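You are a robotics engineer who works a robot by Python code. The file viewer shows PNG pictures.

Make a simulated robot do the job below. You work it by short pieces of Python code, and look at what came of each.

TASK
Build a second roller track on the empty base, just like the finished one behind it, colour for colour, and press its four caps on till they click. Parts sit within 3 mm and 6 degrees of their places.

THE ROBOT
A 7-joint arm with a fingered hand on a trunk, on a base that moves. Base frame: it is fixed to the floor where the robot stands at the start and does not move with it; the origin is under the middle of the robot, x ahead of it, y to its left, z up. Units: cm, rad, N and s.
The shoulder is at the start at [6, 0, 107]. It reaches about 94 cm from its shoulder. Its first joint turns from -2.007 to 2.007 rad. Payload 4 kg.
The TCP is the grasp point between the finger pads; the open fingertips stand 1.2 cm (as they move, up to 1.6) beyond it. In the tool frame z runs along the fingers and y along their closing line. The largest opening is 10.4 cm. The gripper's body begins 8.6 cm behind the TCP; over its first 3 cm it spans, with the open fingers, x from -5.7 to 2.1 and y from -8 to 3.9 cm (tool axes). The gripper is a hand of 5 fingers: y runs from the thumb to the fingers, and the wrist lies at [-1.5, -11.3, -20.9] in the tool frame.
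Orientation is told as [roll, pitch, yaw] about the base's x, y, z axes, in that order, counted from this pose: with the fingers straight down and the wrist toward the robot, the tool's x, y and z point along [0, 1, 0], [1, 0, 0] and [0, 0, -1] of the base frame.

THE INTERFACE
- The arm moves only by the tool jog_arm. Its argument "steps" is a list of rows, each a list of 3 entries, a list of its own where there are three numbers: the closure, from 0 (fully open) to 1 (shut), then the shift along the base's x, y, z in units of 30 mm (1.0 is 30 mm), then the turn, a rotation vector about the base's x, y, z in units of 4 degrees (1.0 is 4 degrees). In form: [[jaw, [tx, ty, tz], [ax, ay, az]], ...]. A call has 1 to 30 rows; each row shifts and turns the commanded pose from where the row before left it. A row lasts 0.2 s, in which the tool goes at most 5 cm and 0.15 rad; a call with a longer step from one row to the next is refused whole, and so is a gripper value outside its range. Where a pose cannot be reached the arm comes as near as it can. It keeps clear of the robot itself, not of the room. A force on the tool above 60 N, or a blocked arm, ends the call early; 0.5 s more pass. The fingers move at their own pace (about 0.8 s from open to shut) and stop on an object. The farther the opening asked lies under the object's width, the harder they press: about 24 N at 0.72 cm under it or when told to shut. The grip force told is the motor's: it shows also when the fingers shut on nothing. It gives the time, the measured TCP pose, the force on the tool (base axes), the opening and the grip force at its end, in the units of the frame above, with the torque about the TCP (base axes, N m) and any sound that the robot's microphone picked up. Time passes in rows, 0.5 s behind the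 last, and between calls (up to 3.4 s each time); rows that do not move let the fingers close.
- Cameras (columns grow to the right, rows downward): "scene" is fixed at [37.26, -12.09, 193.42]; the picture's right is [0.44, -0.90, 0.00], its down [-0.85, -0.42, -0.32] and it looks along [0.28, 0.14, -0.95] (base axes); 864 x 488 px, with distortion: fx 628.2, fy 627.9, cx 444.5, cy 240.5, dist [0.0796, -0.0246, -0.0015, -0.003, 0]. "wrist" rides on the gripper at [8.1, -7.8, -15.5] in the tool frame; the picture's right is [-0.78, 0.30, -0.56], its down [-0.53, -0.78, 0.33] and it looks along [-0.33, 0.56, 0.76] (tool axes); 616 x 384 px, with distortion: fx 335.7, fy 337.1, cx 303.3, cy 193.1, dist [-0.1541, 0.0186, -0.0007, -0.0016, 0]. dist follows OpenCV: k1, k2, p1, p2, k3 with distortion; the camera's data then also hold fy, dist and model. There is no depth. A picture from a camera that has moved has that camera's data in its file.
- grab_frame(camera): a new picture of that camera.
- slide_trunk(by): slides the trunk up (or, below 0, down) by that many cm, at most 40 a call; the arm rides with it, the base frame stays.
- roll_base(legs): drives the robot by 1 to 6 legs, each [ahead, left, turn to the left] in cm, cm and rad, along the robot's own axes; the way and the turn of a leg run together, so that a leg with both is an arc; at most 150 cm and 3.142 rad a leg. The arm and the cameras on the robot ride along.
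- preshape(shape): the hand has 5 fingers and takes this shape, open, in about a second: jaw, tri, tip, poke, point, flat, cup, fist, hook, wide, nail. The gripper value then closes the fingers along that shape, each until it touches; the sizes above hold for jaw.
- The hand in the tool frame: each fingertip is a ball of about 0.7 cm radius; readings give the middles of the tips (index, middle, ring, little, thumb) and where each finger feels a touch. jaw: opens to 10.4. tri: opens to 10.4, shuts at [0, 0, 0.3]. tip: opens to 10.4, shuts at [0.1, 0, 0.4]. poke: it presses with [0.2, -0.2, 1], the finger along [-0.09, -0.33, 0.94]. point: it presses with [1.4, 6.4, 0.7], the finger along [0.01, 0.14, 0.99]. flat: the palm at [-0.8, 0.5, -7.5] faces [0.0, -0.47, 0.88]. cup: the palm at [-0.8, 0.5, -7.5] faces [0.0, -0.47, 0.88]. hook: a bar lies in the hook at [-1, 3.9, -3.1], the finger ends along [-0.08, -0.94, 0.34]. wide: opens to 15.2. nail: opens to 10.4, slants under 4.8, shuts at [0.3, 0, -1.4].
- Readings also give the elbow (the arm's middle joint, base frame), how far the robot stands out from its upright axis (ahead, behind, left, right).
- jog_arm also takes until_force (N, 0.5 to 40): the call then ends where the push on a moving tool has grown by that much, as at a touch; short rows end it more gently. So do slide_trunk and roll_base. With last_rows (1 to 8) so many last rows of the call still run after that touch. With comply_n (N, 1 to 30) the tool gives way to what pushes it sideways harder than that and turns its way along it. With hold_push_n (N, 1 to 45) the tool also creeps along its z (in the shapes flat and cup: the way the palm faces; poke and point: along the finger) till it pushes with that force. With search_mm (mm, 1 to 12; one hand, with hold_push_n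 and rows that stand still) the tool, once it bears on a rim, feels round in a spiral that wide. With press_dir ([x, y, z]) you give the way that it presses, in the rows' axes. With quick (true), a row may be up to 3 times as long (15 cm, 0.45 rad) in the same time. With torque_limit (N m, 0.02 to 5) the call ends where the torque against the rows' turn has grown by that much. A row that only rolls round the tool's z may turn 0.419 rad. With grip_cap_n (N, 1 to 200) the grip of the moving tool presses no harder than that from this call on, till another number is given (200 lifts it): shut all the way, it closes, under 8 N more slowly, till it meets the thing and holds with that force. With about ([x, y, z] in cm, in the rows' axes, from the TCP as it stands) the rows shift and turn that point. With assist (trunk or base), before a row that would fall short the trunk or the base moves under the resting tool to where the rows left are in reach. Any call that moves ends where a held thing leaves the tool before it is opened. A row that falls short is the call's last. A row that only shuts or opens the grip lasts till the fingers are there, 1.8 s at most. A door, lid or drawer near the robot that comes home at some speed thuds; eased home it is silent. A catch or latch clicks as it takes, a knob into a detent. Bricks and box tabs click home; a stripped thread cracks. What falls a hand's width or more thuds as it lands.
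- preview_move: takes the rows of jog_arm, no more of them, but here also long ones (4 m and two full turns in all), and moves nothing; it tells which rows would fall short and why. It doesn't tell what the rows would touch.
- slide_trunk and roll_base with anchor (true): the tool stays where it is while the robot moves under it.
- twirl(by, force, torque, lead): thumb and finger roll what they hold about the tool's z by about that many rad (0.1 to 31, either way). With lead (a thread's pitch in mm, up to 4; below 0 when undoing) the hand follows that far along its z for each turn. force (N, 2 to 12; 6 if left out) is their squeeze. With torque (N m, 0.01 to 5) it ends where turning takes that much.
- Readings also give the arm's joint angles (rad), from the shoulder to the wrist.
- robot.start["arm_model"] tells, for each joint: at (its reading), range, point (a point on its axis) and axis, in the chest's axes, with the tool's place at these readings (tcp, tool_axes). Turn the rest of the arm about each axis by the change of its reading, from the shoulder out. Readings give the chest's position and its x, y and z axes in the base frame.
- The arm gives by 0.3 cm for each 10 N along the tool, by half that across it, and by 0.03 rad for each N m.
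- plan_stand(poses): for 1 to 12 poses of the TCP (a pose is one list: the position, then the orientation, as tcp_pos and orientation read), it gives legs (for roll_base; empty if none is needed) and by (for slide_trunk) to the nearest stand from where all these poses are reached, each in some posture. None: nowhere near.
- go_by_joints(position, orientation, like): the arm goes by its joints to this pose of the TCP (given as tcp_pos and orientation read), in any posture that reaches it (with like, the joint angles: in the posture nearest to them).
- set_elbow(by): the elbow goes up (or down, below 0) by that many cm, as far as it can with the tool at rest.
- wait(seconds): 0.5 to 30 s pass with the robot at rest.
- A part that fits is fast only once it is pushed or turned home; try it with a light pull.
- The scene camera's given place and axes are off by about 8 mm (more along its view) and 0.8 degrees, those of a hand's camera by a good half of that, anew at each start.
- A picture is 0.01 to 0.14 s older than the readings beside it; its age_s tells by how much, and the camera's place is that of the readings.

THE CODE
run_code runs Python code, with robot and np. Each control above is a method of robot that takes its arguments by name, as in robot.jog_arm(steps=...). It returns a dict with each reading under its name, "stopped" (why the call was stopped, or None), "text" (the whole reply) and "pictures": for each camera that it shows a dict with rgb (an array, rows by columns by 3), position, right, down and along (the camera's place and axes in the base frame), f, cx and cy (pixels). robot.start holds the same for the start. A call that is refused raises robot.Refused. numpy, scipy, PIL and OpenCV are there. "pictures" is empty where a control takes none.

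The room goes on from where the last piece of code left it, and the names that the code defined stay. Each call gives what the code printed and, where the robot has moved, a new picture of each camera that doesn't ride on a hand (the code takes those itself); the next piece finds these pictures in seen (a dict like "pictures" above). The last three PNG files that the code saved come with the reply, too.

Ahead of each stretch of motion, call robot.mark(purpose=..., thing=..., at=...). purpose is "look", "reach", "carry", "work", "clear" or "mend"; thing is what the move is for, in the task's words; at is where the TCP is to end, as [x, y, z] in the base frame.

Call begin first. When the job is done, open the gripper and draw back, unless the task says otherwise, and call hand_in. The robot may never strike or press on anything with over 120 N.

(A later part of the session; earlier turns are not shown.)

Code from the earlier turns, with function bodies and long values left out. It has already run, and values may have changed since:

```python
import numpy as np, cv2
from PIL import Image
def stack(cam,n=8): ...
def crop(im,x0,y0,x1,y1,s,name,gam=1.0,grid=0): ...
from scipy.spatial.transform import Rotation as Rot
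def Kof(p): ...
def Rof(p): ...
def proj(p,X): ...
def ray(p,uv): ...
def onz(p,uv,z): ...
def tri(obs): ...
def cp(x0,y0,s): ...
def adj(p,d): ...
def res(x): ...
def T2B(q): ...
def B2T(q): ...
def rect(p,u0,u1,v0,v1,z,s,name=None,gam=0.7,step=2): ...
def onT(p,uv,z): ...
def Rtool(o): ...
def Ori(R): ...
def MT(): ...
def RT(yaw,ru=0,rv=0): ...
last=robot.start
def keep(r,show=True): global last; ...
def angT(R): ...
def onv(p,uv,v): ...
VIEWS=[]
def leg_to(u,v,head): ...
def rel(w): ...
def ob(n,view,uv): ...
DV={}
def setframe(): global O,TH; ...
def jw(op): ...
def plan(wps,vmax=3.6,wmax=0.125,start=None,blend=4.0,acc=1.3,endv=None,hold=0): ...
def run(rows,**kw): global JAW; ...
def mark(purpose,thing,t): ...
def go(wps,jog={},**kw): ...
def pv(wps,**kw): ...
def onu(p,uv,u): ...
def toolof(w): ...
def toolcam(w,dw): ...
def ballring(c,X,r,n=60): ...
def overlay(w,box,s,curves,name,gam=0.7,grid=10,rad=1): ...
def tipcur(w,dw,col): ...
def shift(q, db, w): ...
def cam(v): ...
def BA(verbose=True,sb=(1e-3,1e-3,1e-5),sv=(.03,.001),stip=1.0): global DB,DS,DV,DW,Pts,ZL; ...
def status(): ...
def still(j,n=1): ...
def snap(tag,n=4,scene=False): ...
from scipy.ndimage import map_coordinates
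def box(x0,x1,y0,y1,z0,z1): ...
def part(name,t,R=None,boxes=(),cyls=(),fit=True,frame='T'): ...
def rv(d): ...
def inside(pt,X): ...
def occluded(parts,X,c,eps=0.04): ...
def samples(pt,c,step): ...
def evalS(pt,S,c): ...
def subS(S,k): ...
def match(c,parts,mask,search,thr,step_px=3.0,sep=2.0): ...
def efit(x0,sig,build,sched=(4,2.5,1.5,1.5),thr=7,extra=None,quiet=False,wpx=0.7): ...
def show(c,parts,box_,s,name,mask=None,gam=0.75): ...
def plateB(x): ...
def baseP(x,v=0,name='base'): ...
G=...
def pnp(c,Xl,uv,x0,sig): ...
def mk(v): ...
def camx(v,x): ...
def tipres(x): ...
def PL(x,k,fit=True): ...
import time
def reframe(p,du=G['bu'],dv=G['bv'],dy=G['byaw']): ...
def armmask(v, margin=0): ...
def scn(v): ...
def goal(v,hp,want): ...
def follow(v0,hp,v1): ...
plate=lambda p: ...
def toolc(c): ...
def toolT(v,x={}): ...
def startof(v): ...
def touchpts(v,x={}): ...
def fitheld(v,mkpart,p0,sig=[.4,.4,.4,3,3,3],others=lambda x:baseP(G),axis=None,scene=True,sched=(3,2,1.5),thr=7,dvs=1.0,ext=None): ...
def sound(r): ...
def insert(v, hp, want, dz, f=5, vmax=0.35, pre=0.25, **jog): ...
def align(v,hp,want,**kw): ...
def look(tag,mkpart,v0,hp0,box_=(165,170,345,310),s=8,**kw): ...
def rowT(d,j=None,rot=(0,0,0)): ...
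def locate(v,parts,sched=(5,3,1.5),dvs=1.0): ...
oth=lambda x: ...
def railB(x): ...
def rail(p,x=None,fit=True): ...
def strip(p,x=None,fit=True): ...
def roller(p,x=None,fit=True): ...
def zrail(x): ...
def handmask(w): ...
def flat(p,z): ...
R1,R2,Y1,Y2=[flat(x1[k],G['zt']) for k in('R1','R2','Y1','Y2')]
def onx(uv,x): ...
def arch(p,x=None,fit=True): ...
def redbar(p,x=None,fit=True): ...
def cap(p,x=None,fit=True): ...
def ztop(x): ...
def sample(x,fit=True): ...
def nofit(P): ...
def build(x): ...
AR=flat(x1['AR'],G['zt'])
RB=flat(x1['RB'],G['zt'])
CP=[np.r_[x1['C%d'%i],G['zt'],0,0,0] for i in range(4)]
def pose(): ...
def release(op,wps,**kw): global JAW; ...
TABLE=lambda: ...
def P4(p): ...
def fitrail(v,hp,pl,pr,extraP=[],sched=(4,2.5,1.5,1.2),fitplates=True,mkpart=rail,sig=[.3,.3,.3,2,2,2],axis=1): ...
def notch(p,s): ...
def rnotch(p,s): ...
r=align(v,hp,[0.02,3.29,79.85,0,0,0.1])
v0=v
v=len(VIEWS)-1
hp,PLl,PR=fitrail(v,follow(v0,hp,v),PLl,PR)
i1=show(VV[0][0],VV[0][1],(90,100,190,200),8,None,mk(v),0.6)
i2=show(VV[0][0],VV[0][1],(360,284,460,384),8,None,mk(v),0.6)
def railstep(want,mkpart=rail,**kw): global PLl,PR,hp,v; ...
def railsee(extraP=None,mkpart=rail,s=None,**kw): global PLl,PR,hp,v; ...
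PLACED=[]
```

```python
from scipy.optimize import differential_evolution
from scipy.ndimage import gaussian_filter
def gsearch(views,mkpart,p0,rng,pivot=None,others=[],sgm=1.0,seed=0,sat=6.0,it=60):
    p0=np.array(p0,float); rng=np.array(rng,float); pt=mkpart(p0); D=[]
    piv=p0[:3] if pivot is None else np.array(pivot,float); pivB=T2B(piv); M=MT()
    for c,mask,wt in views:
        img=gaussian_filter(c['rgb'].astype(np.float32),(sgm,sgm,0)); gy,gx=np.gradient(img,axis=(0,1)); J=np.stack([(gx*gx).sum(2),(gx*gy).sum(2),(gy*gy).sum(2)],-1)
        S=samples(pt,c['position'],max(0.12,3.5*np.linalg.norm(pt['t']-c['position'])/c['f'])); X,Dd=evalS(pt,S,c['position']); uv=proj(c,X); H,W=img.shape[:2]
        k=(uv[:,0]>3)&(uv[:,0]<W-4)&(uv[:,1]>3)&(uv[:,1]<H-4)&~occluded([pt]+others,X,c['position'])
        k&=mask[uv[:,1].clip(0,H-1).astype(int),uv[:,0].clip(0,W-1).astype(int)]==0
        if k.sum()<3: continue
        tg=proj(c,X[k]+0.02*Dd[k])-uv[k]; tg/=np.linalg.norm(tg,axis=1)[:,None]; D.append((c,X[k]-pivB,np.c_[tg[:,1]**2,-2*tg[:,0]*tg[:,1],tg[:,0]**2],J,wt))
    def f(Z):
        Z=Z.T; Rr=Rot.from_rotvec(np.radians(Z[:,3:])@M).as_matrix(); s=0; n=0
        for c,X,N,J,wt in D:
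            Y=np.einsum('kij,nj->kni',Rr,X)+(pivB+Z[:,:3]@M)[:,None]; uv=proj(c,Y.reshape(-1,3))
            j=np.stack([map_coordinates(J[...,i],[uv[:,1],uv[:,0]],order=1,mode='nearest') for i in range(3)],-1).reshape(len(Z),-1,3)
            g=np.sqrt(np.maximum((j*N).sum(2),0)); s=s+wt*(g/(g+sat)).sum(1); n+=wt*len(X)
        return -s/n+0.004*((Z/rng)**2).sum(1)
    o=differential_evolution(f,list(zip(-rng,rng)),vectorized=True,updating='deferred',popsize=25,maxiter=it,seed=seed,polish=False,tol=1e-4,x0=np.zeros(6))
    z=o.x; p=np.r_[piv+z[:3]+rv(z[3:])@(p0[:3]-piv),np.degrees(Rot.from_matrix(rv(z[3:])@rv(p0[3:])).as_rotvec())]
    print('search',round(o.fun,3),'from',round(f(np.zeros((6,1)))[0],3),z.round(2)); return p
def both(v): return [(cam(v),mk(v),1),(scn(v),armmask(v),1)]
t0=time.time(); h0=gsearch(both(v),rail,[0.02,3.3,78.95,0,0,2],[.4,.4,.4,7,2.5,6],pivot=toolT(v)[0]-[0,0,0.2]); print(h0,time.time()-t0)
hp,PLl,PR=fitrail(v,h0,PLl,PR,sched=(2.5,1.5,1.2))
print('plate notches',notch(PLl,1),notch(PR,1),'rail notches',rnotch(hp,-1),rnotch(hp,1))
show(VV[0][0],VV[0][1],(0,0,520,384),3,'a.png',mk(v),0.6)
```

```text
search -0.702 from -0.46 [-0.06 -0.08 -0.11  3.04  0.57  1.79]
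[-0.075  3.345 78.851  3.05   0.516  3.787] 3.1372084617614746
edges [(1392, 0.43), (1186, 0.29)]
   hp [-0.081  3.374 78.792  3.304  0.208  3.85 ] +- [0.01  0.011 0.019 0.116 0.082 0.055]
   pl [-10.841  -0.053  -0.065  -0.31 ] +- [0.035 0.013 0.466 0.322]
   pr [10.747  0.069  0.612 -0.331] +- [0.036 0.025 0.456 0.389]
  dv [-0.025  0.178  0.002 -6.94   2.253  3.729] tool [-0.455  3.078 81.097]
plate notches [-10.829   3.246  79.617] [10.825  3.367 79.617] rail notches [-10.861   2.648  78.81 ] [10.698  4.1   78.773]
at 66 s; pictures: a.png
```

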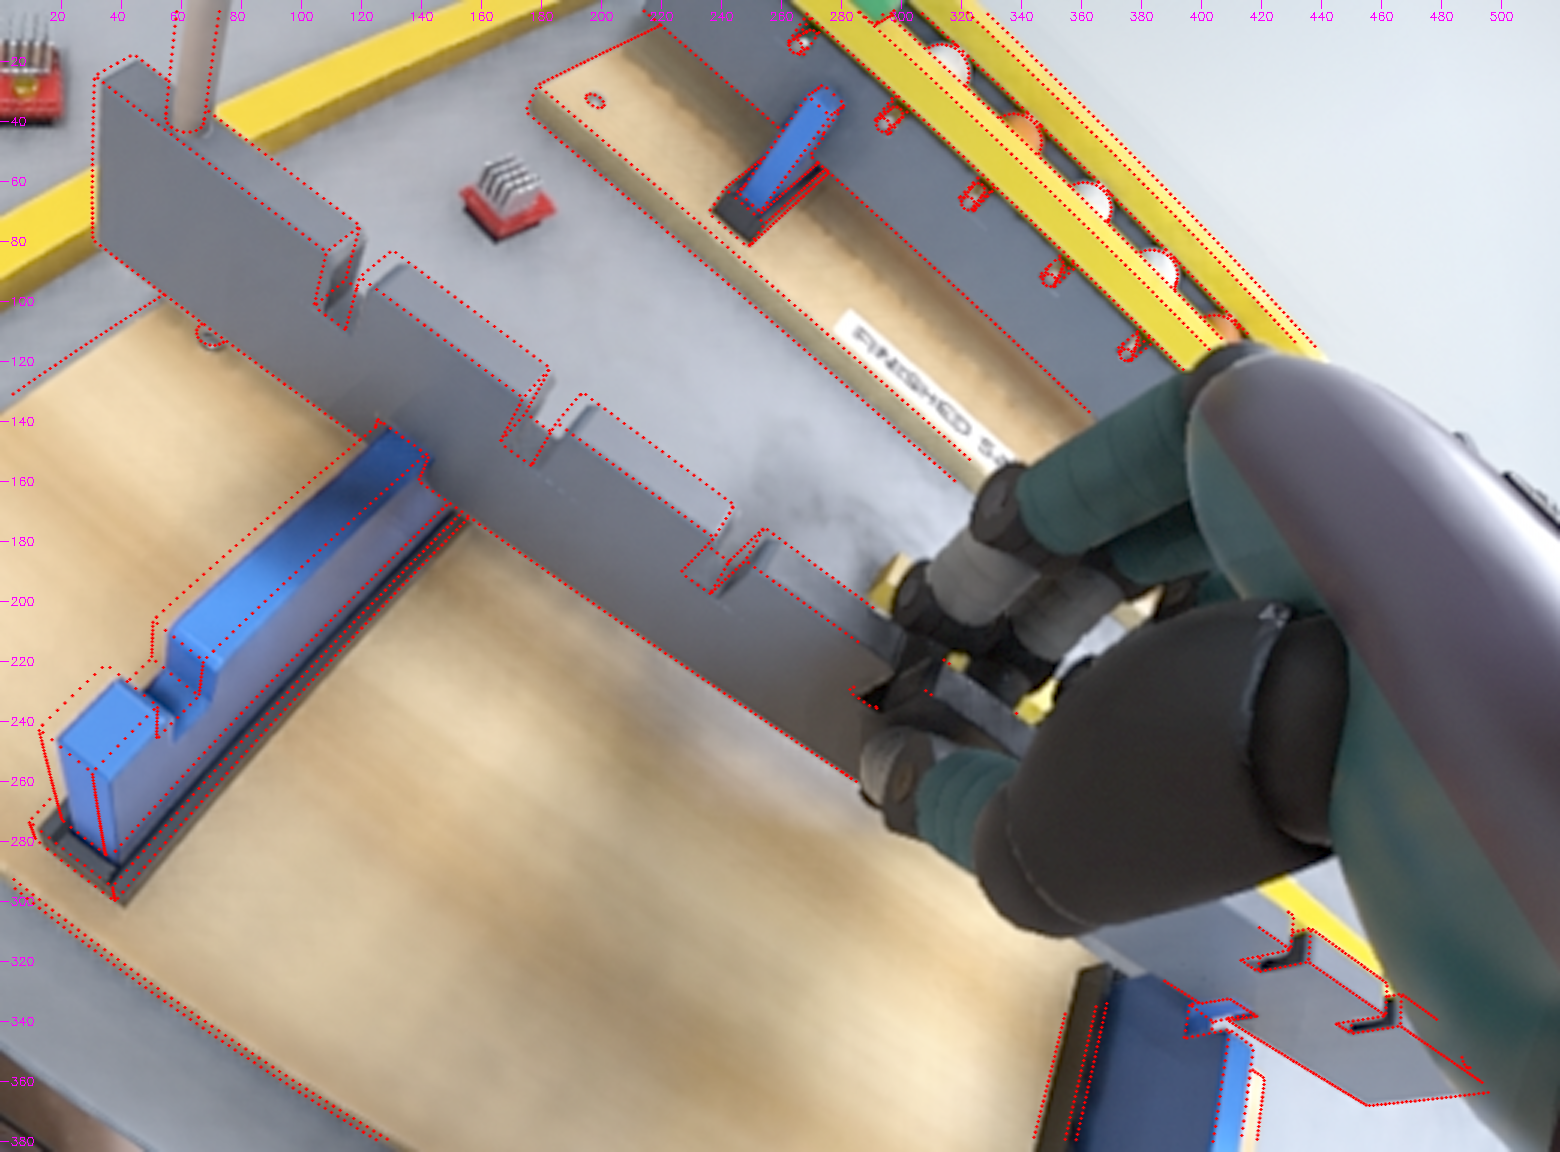

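```python
def fitrail(v,hp,pl,pr,extraP=[],sched=(2.5,1.5,1.2),fitplates=True,mkpart=rail,sig=[.3,.3,.3,2,2,2],rng=[.35,.35,.35,6,2.5,6]):
    k='_dv%d'%v; am=armmask(v); stat=baseP(G)+sample(G)+extraP
    locate(v,stat+[plate(pl),plate(pr),mkpart(hp,fit=False)],sched=(5,3,1.5))
    if rng is not None: hp=gsearch(both(v),mkpart,hp,rng,pivot=toolT(v)[0]-[0,0,0.2],others=stat+[plate(pl),plate(pr)])
    x0={'hp':np.array(hp,float),k:DV[v].copy(),'pl':pl[[0,1,4,5]],'pr':pr[[0,1,4,5]]}
    sg={'hp':sig,k:[.05,.05,.05,.001,.001,.001]}
    if fitplates: sg.update(pl=[.04,.06,1.5,.5],pr=[.04,.06,1.5,.5])
    def build(x):
        P=stat+[plate(P4(x['pl'])),plate(P4(x['pr'])),mkpart(x['hp'])]; return [(camx(v,x),P,mk(v)),(scn(v),P,am,0.7)]
    x=efit(x0,sg,build,sched=sched,thr=6); DV[v]=x[k]; print('  dv',DV[v]*[1,1,1,1000,1000,1000],'tool',toolT(v)[0])
    globals()['VV']=build(x); return x['hp'],P4(x['pl']),P4(x['pr'])
hp,PLl,PR=fitrail(v,hp,np.array([-10.82,-0.03,G['zb'],0,-0.2,0]),PR)
print('plate notches',notch(PLl,1),notch(PR,1),'rail notches',rnotch(hp,-1),rnotch(hp,1))
show(VV[0][0],VV[0][1],(0,0,520,384),3,'a.png',mk(v),0.6)
```

```text
edges [(1148, 0.34)]
  dv [-0.134 -0.037 -0.116 -0.749  0.392  1.812] tool [-0.609  3.025 81.186]
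search -0.706 from -0.687 [ 0.02 -0.02  0.05 -0.27  0.31 -0.07]
edges [(1635, 0.34), (1185, 0.29)]
   hp [-0.077  3.356 78.84   3.043  0.439  3.773] +- [0.006 0.009 0.012 0.1   0.052 0.033]
   pl [-10.83   -0.003  -0.212  -0.023] +- [0.022 0.01  0.227 0.108]
   pr [10.734  0.059  0.278 -0.446] +- [0.036 0.025 0.443 0.363]
  dv [-0.145 -0.049 -0.106 -0.607  0.114  1.895] tool [-0.617  3.035 81.181]
plate notches [-10.849   3.296  79.617] [10.786  3.358 79.617] rail notches [-10.856   2.643  78.904] [10.703  4.068 78.776]
at 66 s; pictures: a.png
```

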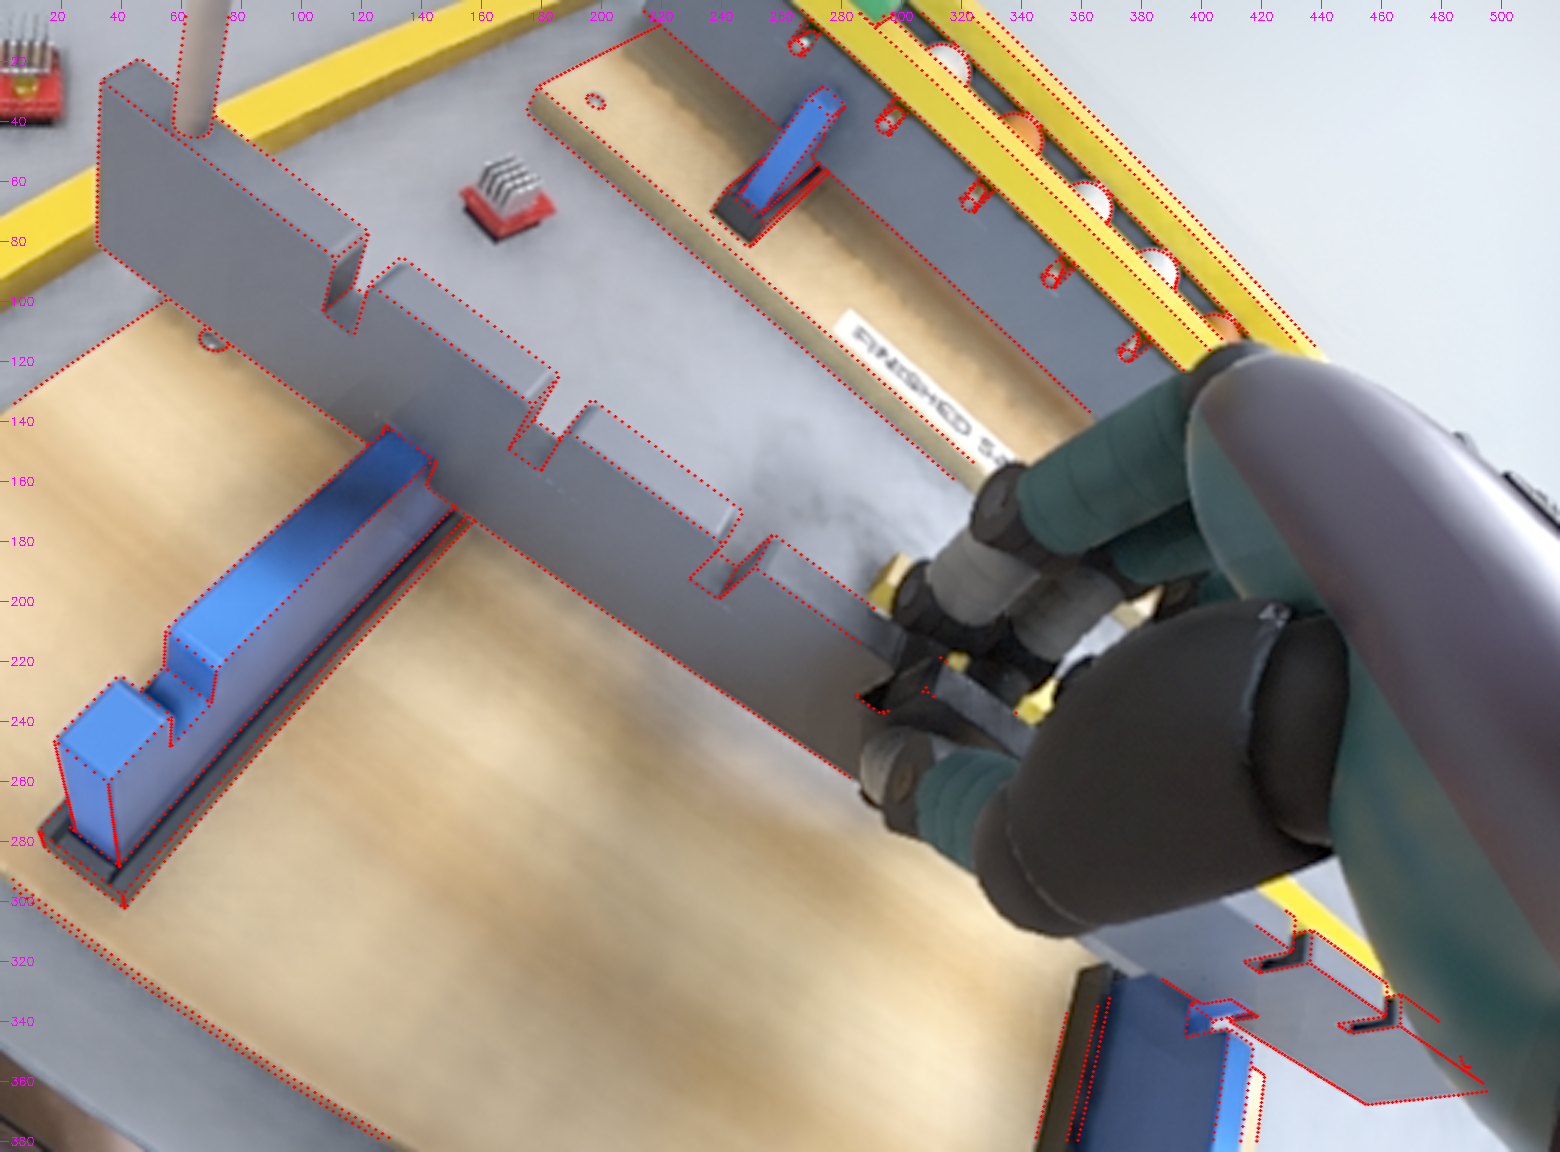

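```python
mark('mend','grey rail',(-0.6,3.1,81.1))
railstep([-0.03,3.32,78.8,0,0,0.12],wmax=0.025); print(last['fingertips'])
```

```text
t 67.1 T [-0.42  3.03 81.15] ang [4.1  5.45 1.1 ] F [-0.4  0.3 -2.2] Tq [0.01 0.02 0.  ] open 0.75 grip 23.8 stop None {'touch': [[0.66, 0.6, 0.26], [-1.02, 0.51, 0.16], [-2.67, 0.37, 0.02], [-4.14, 0.45, -1.27], [0.0, -0.17, 0.24]]}
view 25
edges [(973, 0.37)]
  dv [-0.016 -0.055 -0.007 -1.194  1.474 -0.891] tool [-0.599  3.122 81.201]
search -0.7 from -0.376 [ 0.16  0.15  0.03 -0.47 -0.13 -4.17]
edges [(1534, 0.39), (1179, 0.29)]
   hp [ 0.242  3.343 78.875 -0.231 -0.208 -3.597] +- [0.007 0.011 0.013 0.11  0.053 0.036]
   pl [-10.821   0.006   0.241   0.826] +- [0.024 0.012 0.379 0.204]
   pr [10.764  0.057  3.355 -0.582] +- [0.037 0.05  0.46  0.387]
  dv [-0.022 -0.049  0.023 -1.805  1.437 -1.1  ] tool [-0.598  3.144 81.177]
plate notches [-10.845   3.304  79.617] [11.117  3.354 79.607] rail notches [-10.541   4.021  78.835] [11.024  2.666 78.916]
[[0.69, 0.97, 0.3], [-1.06, 1.01, 0.33], [-2.82, 0.93, 0.01], [-4.17, 0.9, -1.2], [0.14, -0.73, 0.12]]
at 67 s; pictures: scene, a.png
```

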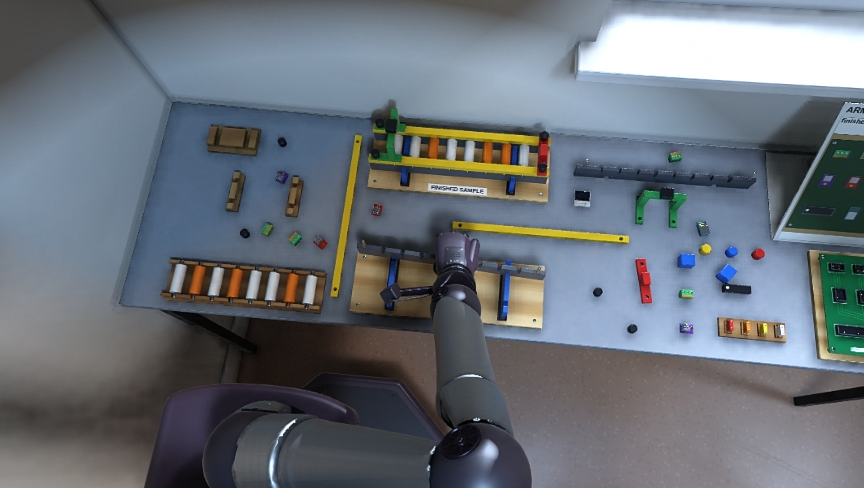

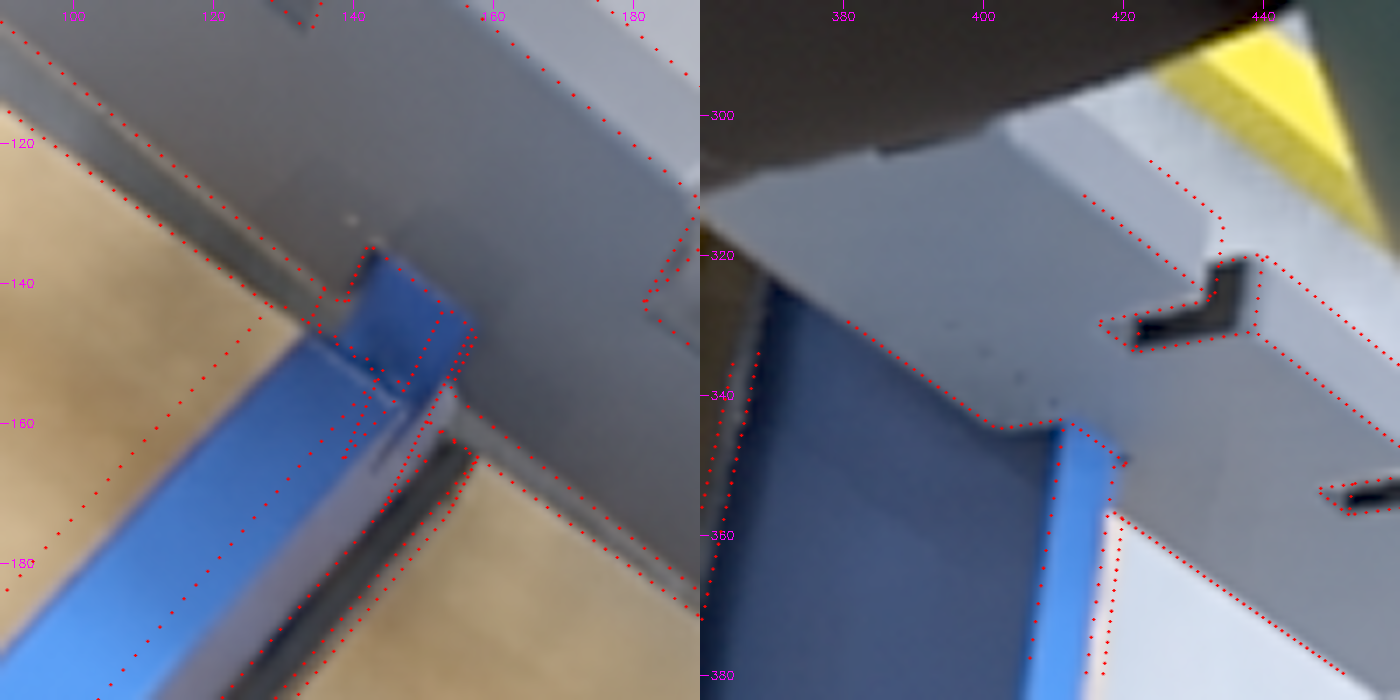

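```python
def fitrail(v,hp,pl,pr,extraP=[],sched=(2.5,1.5,1.2),fitplates=True,mkpart=rail,sig=[.3,.3,.3,2,2,2],rng=[.35,.35,.35,6,2.5,6]):
    k='_dv%d'%v; am=armmask(v); stat=baseP(G)+sample(G)+extraP
    locate(v,stat+nofit([plate(pl),plate(pr),mkpart(hp)]),sched=(5,3,1.5))
    if rng is not None: hp=gsearch(both(v),mkpart,hp,rng,pivot=toolT(v)[0]-[0,0,0.2],others=stat+[plate(pl),plate(pr)])
    if fitplates:
        pl,pr=[gsearch(both(v),plate,np.array([s*G['su'],0,G['zb'],0,0,0]),[.08,.08,.01,.05,5,.8],others=stat+[mkpart(hp)],it=20) for s in(-1,1)]
    x0={'hp':np.array(hp,float),k:DV[v].copy(),'pl':pl[[0,1,4,5]],'pr':pr[[0,1,4,5]]}
    sg={'hp':sig,k:[.05,.05,.05,.001,.001,.001]}
    if fitplates: sg.update(pl=[.04,.06,1.5,.5],pr=[.04,.06,1.5,.5])
    def build(x):
        P=stat+[plate(P4(x['pl'])),plate(P4(x['pr'])),mkpart(x['hp'])]; return [(camx(v,x),P,mk(v)),(scn(v),P,am,0.7)]
    x=efit(x0,sg,build,sched=sched,thr=6); DV[v]=x[k]; print('  dv',DV[v]*[1,1,1,1000,1000,1000],'tool',toolT(v)[0])
    globals()['VV']=build(x); return x['hp'],P4(x['pl']),P4(x['pr'])
railstep([0.0,3.31,78.8,0,0,0.1],wmax=0.016); print(last['fingertips'])
```

```text
t 68.9 T [-0.65  2.92 80.91] ang [7.46 5.61 1.67] F [-0.6 -0.5 -1.5] Tq [-0.03 -0.02 -0.01] open 0.77 grip 24.9 stop None {'touch': [[0.2, 0.66, 0.3], [-0.89, 0.54, 0.28], [-2.68, 0.37, 0.06], None, [-0.17, -0.21, 0.2]]}
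view 26
edges [(940, 0.36)]
  dv [-0.035 -0.133 -0.092 -1.881 -0.052 -0.285] tool [-0.871  2.984 81.043]
search -0.714 from -0.593 [-0.11  0.05  0.1  -0.01  0.48  0.27]
search -0.733 from -0.722 [-0.02  0.02  0.    0.   -0.22 -0.07]
search -0.832 from -0.827 [ 0.    0.03  0.   -0.    0.69  0.1 ]
edges [(1626, 0.34), (1194, 0.3)]
   hp [-0.025  3.246 78.742 -0.183  0.217 -0.079] +- [0.007 0.011 0.012 0.102 0.051 0.035]
   pl [-10.821   0.032  -0.226  -0.115] +- [0.02  0.011 0.215 0.091]
   pr [10.798  0.069  0.939 -0.133] +- [0.037 0.028 0.441 0.359]
  dv [-0.029 -0.137 -0.091 -1.814  0.094 -0.31 ] tool [-0.871  2.988 81.046]
plate notches [-10.836   3.331  79.617] [10.895  3.367 79.617] rail notches [-10.828   3.261  78.783] [10.779  3.231 78.702]
[[0.23, 1.02, 0.31], [-1.12, 1.02, 0.33], [-2.72, 0.84, 0.01], [-4.19, 0.89, -1.25], [-0.16, -0.69, 0.15]]
at 69 s; pictures: scene, a.png
```

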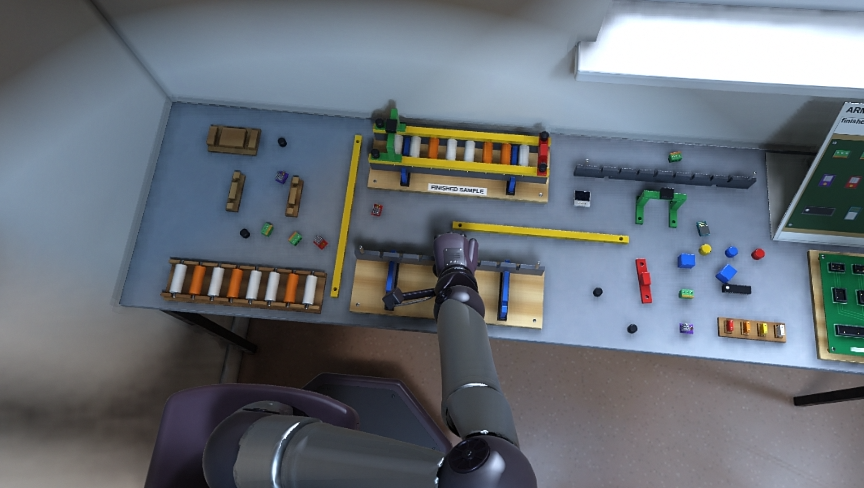

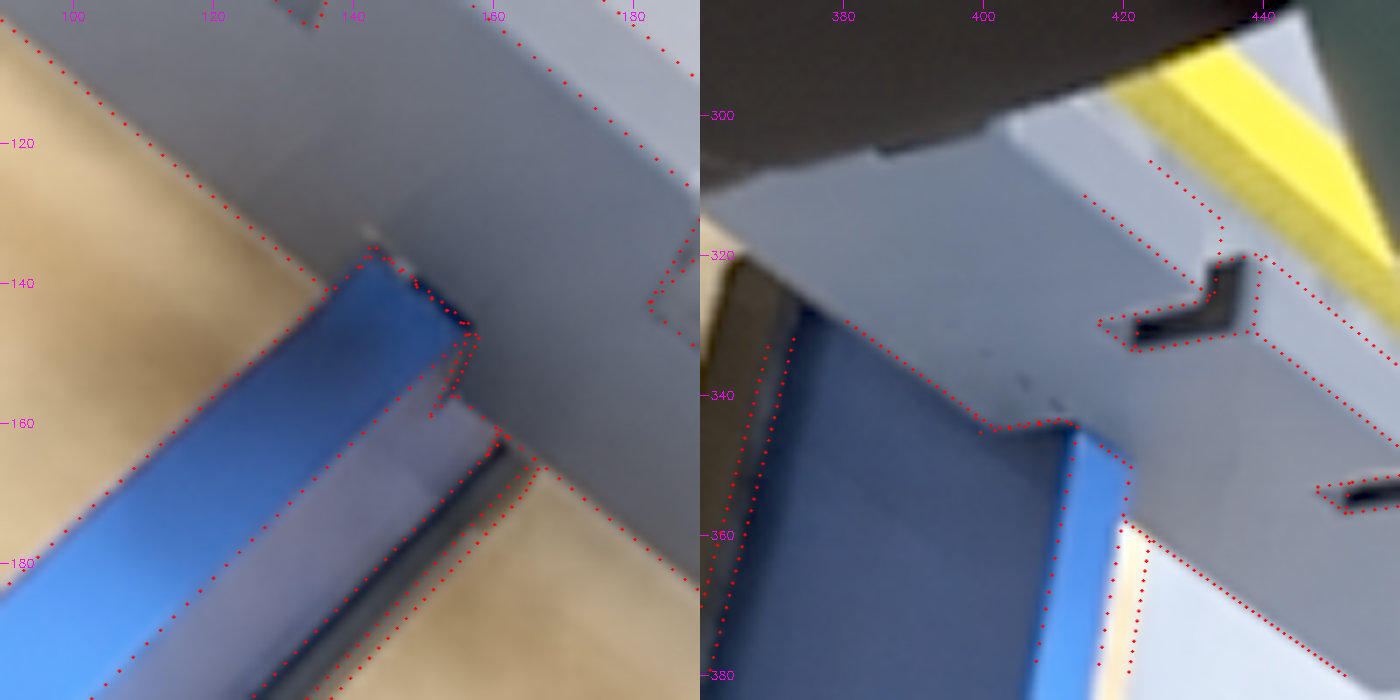

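```python
mark('carry','grey rail',(-0.87,3.08,79.6))
rows=[rowT((0,0.08,-0.04),rot=(0,0,0.12)),rowT((0,0.01,-0.12)),rowT((0,0,-0.2))]+[rowT((0,0,-0.25))]*5
r=run(rows,until_force=7); print(r['fingertips'],sound(r)); railsee()
```

```text
t 71.0 T [-0.58  3.11 79.54] ang [7.35 5.63 1.57] F [ 0.5 -1.8  3.3] Tq [-0.01  0.01 -0.04] open 0.75 grip 23.8 stop None {'touch': [[0.53, 0.67, 0.3], [-0.97, 0.5, 0.34], [-2.69, 0.34, 0.03], None, [0.08, -0.2, 0.2]]}
[[0.47, 1.15, 0.28], [-1.12, 1.02, 0.33], [-2.77, 0.87, 0.06], [-4.19, 0.89, -1.25], [-0.01, -0.63, 0.17]] []
view 27
edges [(924, 0.33)]
  dv [-0.039 -0.125 -0.122 -1.35   0.301 -0.63 ] tool [-0.782  3.145 79.634]
search -0.702 from -0.582 [-0.28 -0.03  0.12  0.24  0.07  0.25]
search -0.747 from -0.721 [-0.04  0.05  0.   -0.   -0.17 -0.11]
search -0.836 from -0.829 [ 0.    0.07 -0.    0.    0.22  0.17]
edges [(1603, 0.35), (1156, 0.3)]
   hp [-0.063  3.387 77.343  0.027  0.081 -0.036] +- [0.006 0.01  0.013 0.105 0.052 0.035]
   pl [-10.834   0.051  -0.262  -0.109] +- [0.023 0.01  0.243 0.1  ]
   pr [10.812  0.086  0.591  0.117] +- [0.037 0.03  0.441 0.401]
  dv [-0.033 -0.13  -0.126 -1.189  0.432 -0.67 ] tool [-0.782  3.145 79.639]
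plate notches [-10.853   3.35   79.617] [10.861  3.385 79.617] rail notches [-10.867   3.393  77.358] [10.741  3.38  77.328]
at 71 s; pictures: scene, a.png
```

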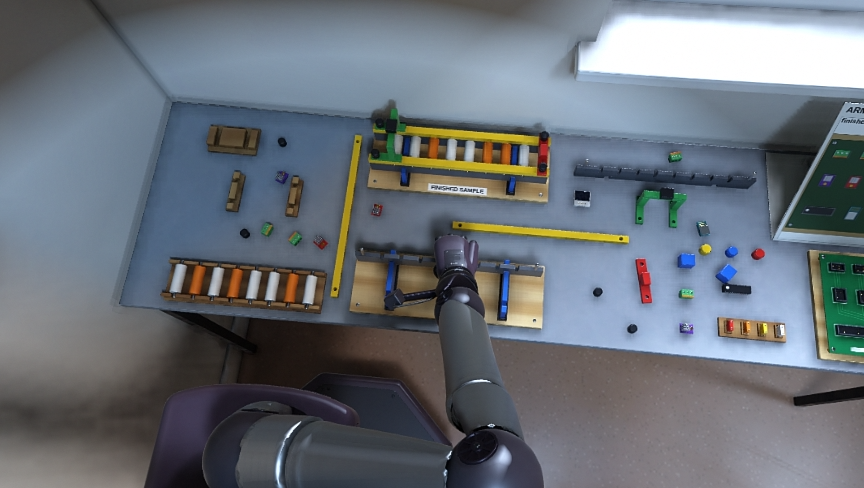

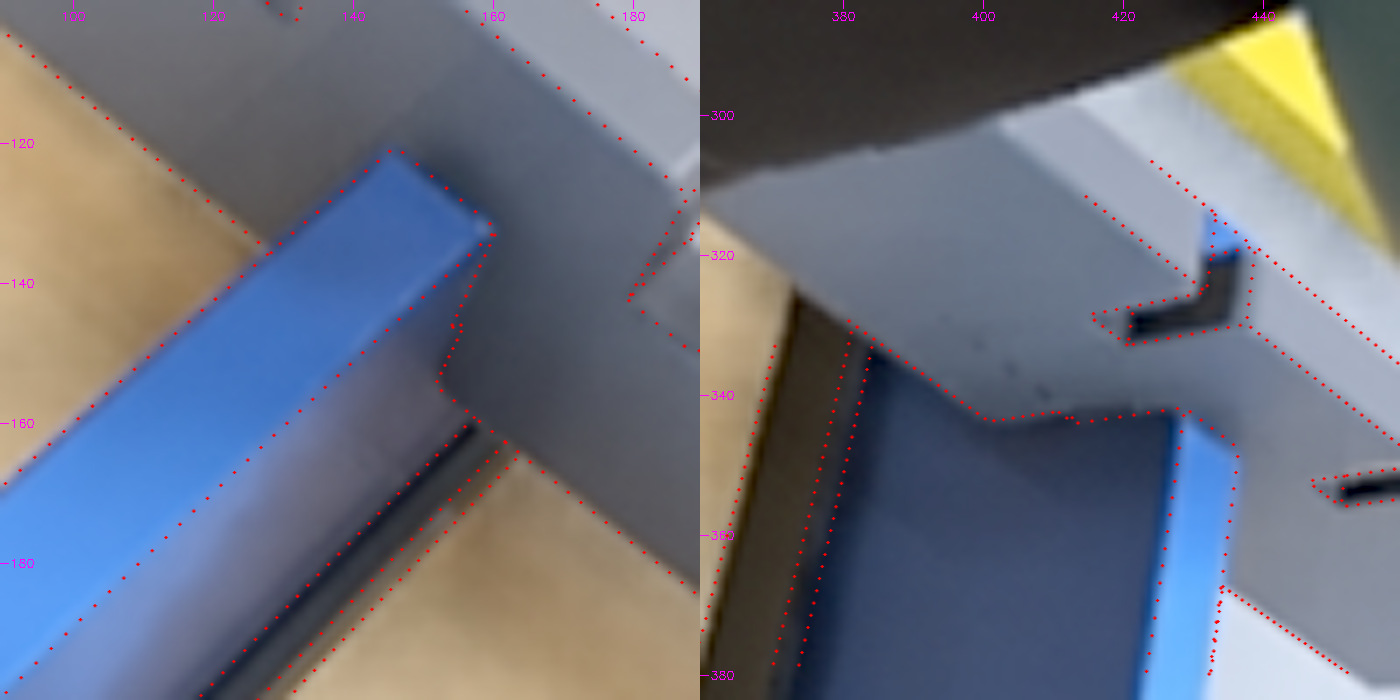

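```python
RF=hp.copy(); PLACED=[rail(RF)]
mark('clear','grey rail',(0,8,88))
p,R=toolT(v)
rows=release(2.4,[((p[0],p[1]-0.3,84.5),MT().T@R,None,2.5),((2,12,88),RT(6),None)],start=startof(v),vmax=3)
r=run(rows)
snap('r1done',4,True); v=len(VIEWS)-1
leg=leg_to(12,-44,0); print(leg)
mark('reach','grey rail',(37.9,27.1,75.4))
r=keep(robot.roll_base(legs=[leg])); STAND=2; print(r['joint angles'],B2T(list(r['robot x, y, heading'][:2])+[0]))
w=snap('B0',5,True); v=len(VIEWS)-1
P=baseP(G)+sample(G)+[rail(R2),strip(Y1),plate(PR),plate(PLl),rail(RF),arch(AR),redbar(RB),cap(CP[0]),cap(CP[1])]
locate(v,P); show(cam(v),P,(0,0,616,384),2.6,'a.png',mk(v))
```

```text
t 74.8 T [ 2.11 11.93 87.78] ang [ 6.4  -0.09 -0.26] F [-0.1 -0.3 -0.5] Tq [-0.01  0.   -0.02] open 2.6 grip 0.1 stop None {}
view 28
[-5.324308872880832, -34.12959514805354, 0.00018881707797807623]
t 77.4 T [35.89  6.67 87.74] ang [ 6.47 -0.09 -0.13] F [-0.6  0.7  0.5] Tq [0.   0.04 0.05] open 2.6 grip 0.0 stop None {}
[1.288, 0.791, 0.812, 1.831, -0.234, 0.257, -0.675] [ 12.189 -43.945   0.   ]
view 29
edges [(964, 0.23)]
  dv [-0.072 -0.04  -0.015  0.59   2.754  1.223] tool [35.716  6.735 87.818]
at 77 s; pictures: scene, a.png
```

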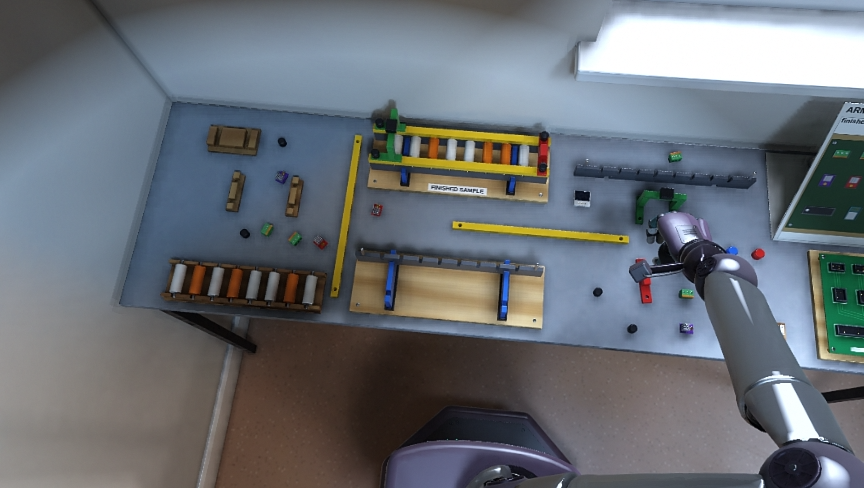

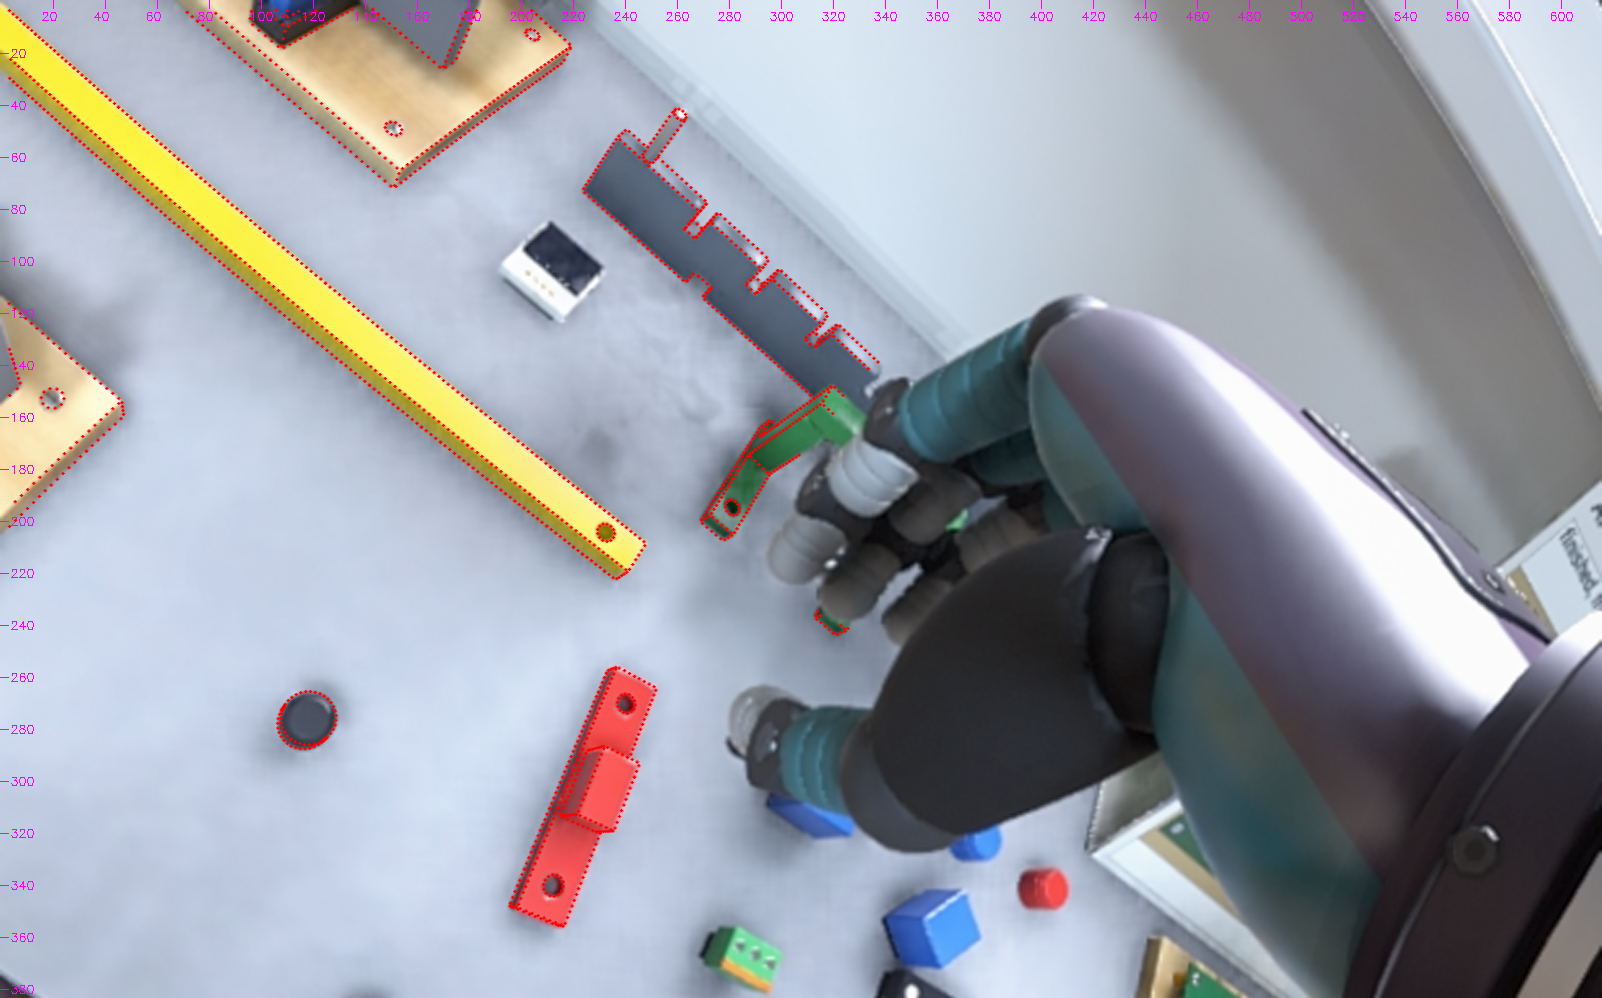

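```python
mark('reach','grey rail',(40.4,27.0,75.3))
Rg=RT(6,-4,0)
wps=[((40.3,27.2,86),Rg,jw(2.0),4),((40.4,27.1,78.6),Rg,jw(1.9))]
rows=plan(wps,start=startof(v)); print(robot.preview_move(steps=rows)['text'][:200])
r=run(rows); print(r['joint angles'])
w=snap('r2above',5,True); v=len(VIEWS)-1
P=sample(G)+[rail(R2),strip(Y1),arch(AR)]
locate(v,P); show(cam(v),P,(0,0,616,384),2.6,'a.png',mk(v))
```

```text
every row is in reach
fingertips at the last pose, as now bent (base frame): [[105.3, -26.6, 78.0], [106.0, -28.1, 78.0], [106.8, -29.5, 78.4], [107.7, -30.8, 79.7], [102.0, -28.8, 78.4]]
t 80.1 T [40.44 27.1  78.58] ang [ 6.01 -3.88  0.1 ] F [ 1.4 -0.2  0.4] Tq [ 0.02 -0.01  0.  ] open 1.96 grip 0.0 stop None {}
[0.752, 1.312, 0.585, 0.864, -0.271, 0.59, -0.616]
view 30
edges [(607, 0.39)]
  dv [-0.175  0.038 -0.026  0.218 -0.96   1.168] tool [40.287 27.079 78.529]
at 80 s; pictures: scene, a.png
```

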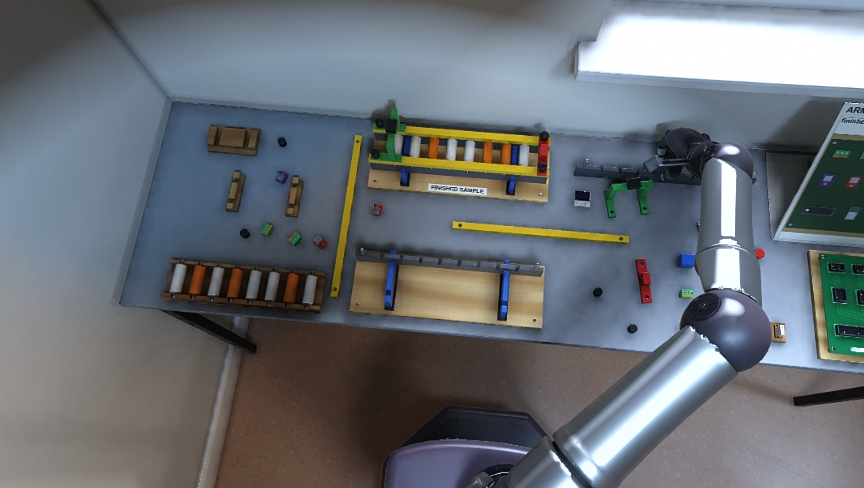

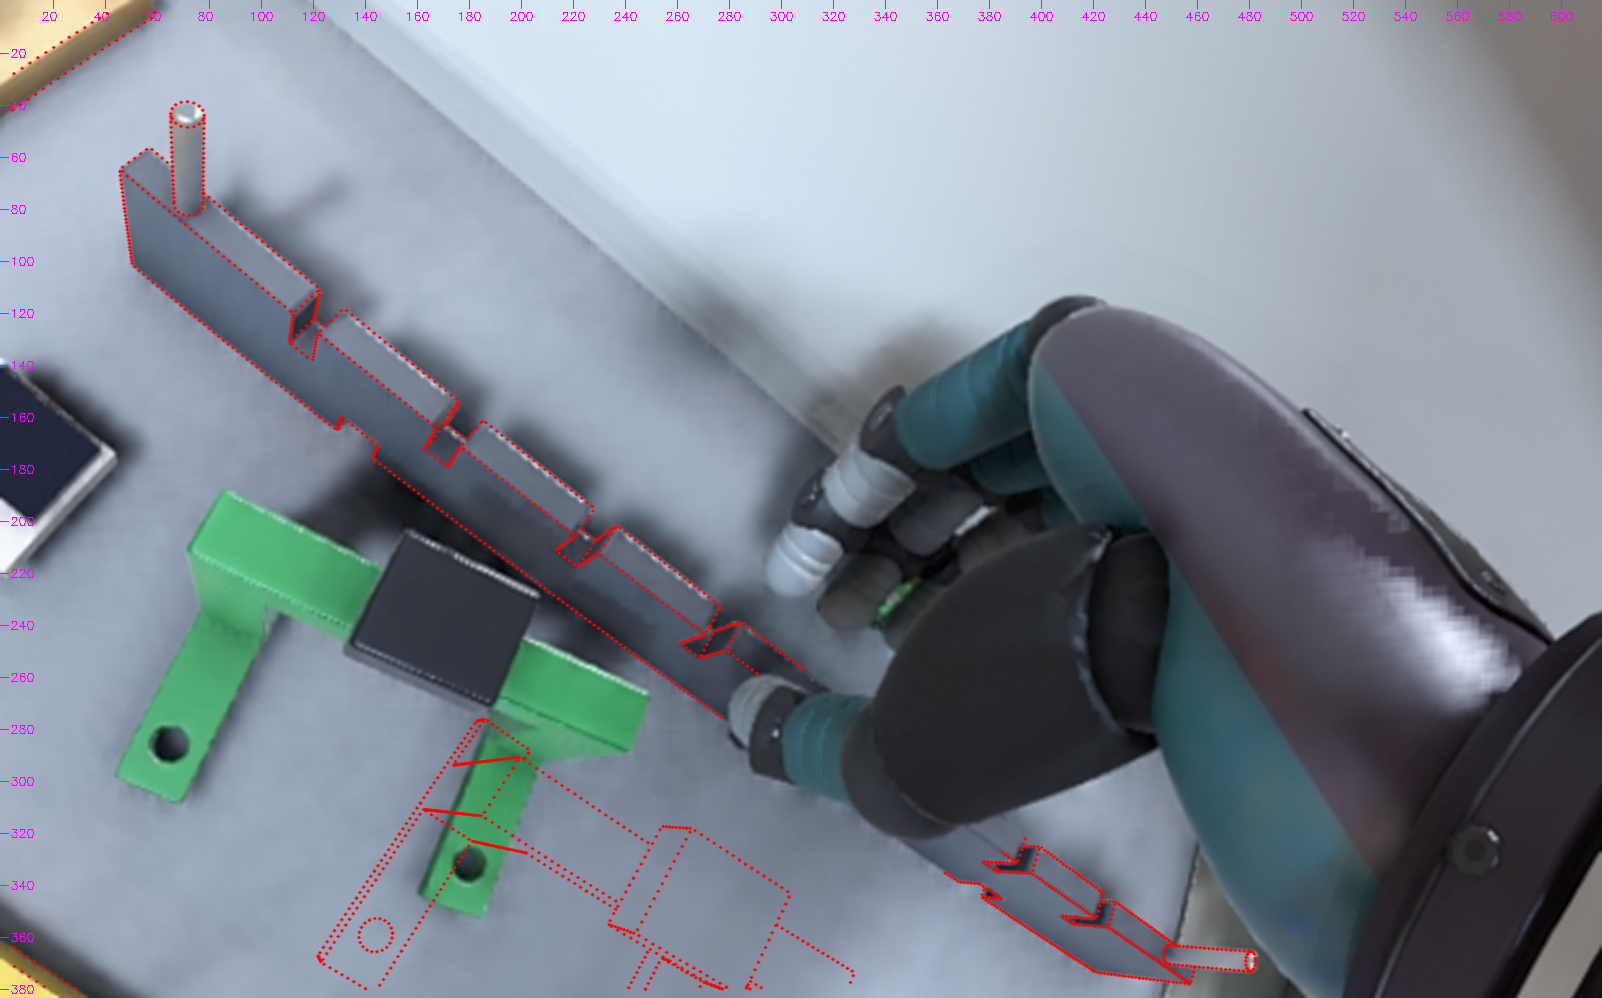

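```python
print(r['text'])
p=toolT(29)[0].copy()
for q_ in rows: p=p+MT()@np.array(q_[1])*3; print(p.round(1),end=' ')
f26=cp(0,0,2.6)
h1,h2=onT(cam(v),f26(170,744),G['zt']+G['ft']),onT(cam(v),f26(468,864),G['zt']+G['ft']); print(h1,h2)
AR=np.r_[(h1+h2)[:2]/2,G['zt'],0,0,90+np.degrees(np.arctan2(*(h2-h1)[[1,0]]))]
am=armmask(v); k='_dv%d'%v
x0=dict(G,AR=AR[[0,1,5]],R2=R2[[0,1,5]],**{k:np.zeros(6)}); sig={kk:0.05 for kk in 'f0 f1 fw ft a0 a1 aH aT kx ky kH k0 hr'.split()}; sig.update(AR=[.3,.3,2],R2=[.05,.05,.2],**{k:[.08,.08,.08,.002,.002,.002]})
def build(x):
    P=sample(G)+[rail(flat(x['R2'],G['zt'])),strip(Y1),arch(flat(x['AR'],G['zt']),x)]; return [(camx(v,x),P,mk(v)),(scn(v),P,am)]
x1=efit(x0,sig,build,sched=(4,2.5,1.5)); V=build(x1); show(V[0][0],V[0][1],(30,170,290,384),5,'a.png',mk(v))
d=np.abs(VIEWS[v]['scene']['rgb'].astype(int)-VIEWS[28]['scene']['rgb']).max(2); Image.fromarray((d*4).clip(0,255).astype(np.uint8)).save('b.png')
```

```text
clock: 80.1
tcp_pos: [103.86, -27.8, 78.55]
orientation: [0.008, 0.068, 0.459]
force: [0.3, -1.4, 0.4]
ft_torque: [0.0, -0.02, 0.0]
opening: 1.96
finger_force: 0.0
shape: jaw
fingertips: [[0.69, 1.6, 0.34], [-1.08, 1.66, 0.42], [-2.73, 1.84, 0.05], [-4.36, 1.92, -1.28], [0.0, -1.82, 0.29]]
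joint angles: [0.752, 1.312, 0.585, 0.864, -0.271, 0.59, -0.616]
elbow: [64.17, -36.73, 115.92]
joints allow a turn about the tool's z of: [1.745, -0.524]
trunk travel left (down, up): [-65.0, 34.0]
robot x, y, heading: [27.48, -25.84, 0.353]
stands out: [76.7, 27.6, 27.6, 36.9]
chest position: [27.75, -25.7, 106.96]
chest axes: [[0.937, 0.3493, -0.002], [-0.3493, 0.937, 0.0007], [0.0021, 0.0, 1.0]]
[35.9  7.6 87.7] [36.3  9.6 87.6] [37.1 12.7 87.3] [37.8 16.  87. ] [38.5 19.3 86.7] [39.3 22.5 86.4] [40.  25.7 85.6] [40.3 27.1 83. ] [40.4 27.1 80.7] [40.4 27.1 79.2] [40.4 27.1 78.6] [31.493 18.909 73.862] [37.9   20.136 73.862]
edges [(970, 0.36), (1106, 0.3)]
   hr 0.367 +- [0.008]
   f0 -0.995 +- [0.014]
   f1 4.966 +- [0.049]
   fw 1.36 +- [0.009]
   ft 0.828 +- [0.026]
   a0 2.642 +- [0.012]
   a1 3.711 +- [0.014]
   aH 6.129 +- [0.029]
   aT 1.182 +- [0.042]
   kx 1.861 +- [0.015]
   ky 2.328 +- [0.014]
   kH 7.394 +- [0.039]
   k0 3.159 +- [0.014]
   AR [ 34.715  19.551 100.677] +- [0.018 0.014 0.095]
   R2 [41.143 26.987 -0.028] +- [0.014 0.016 0.077]
at 80 s; pictures: a.png, b.png
```

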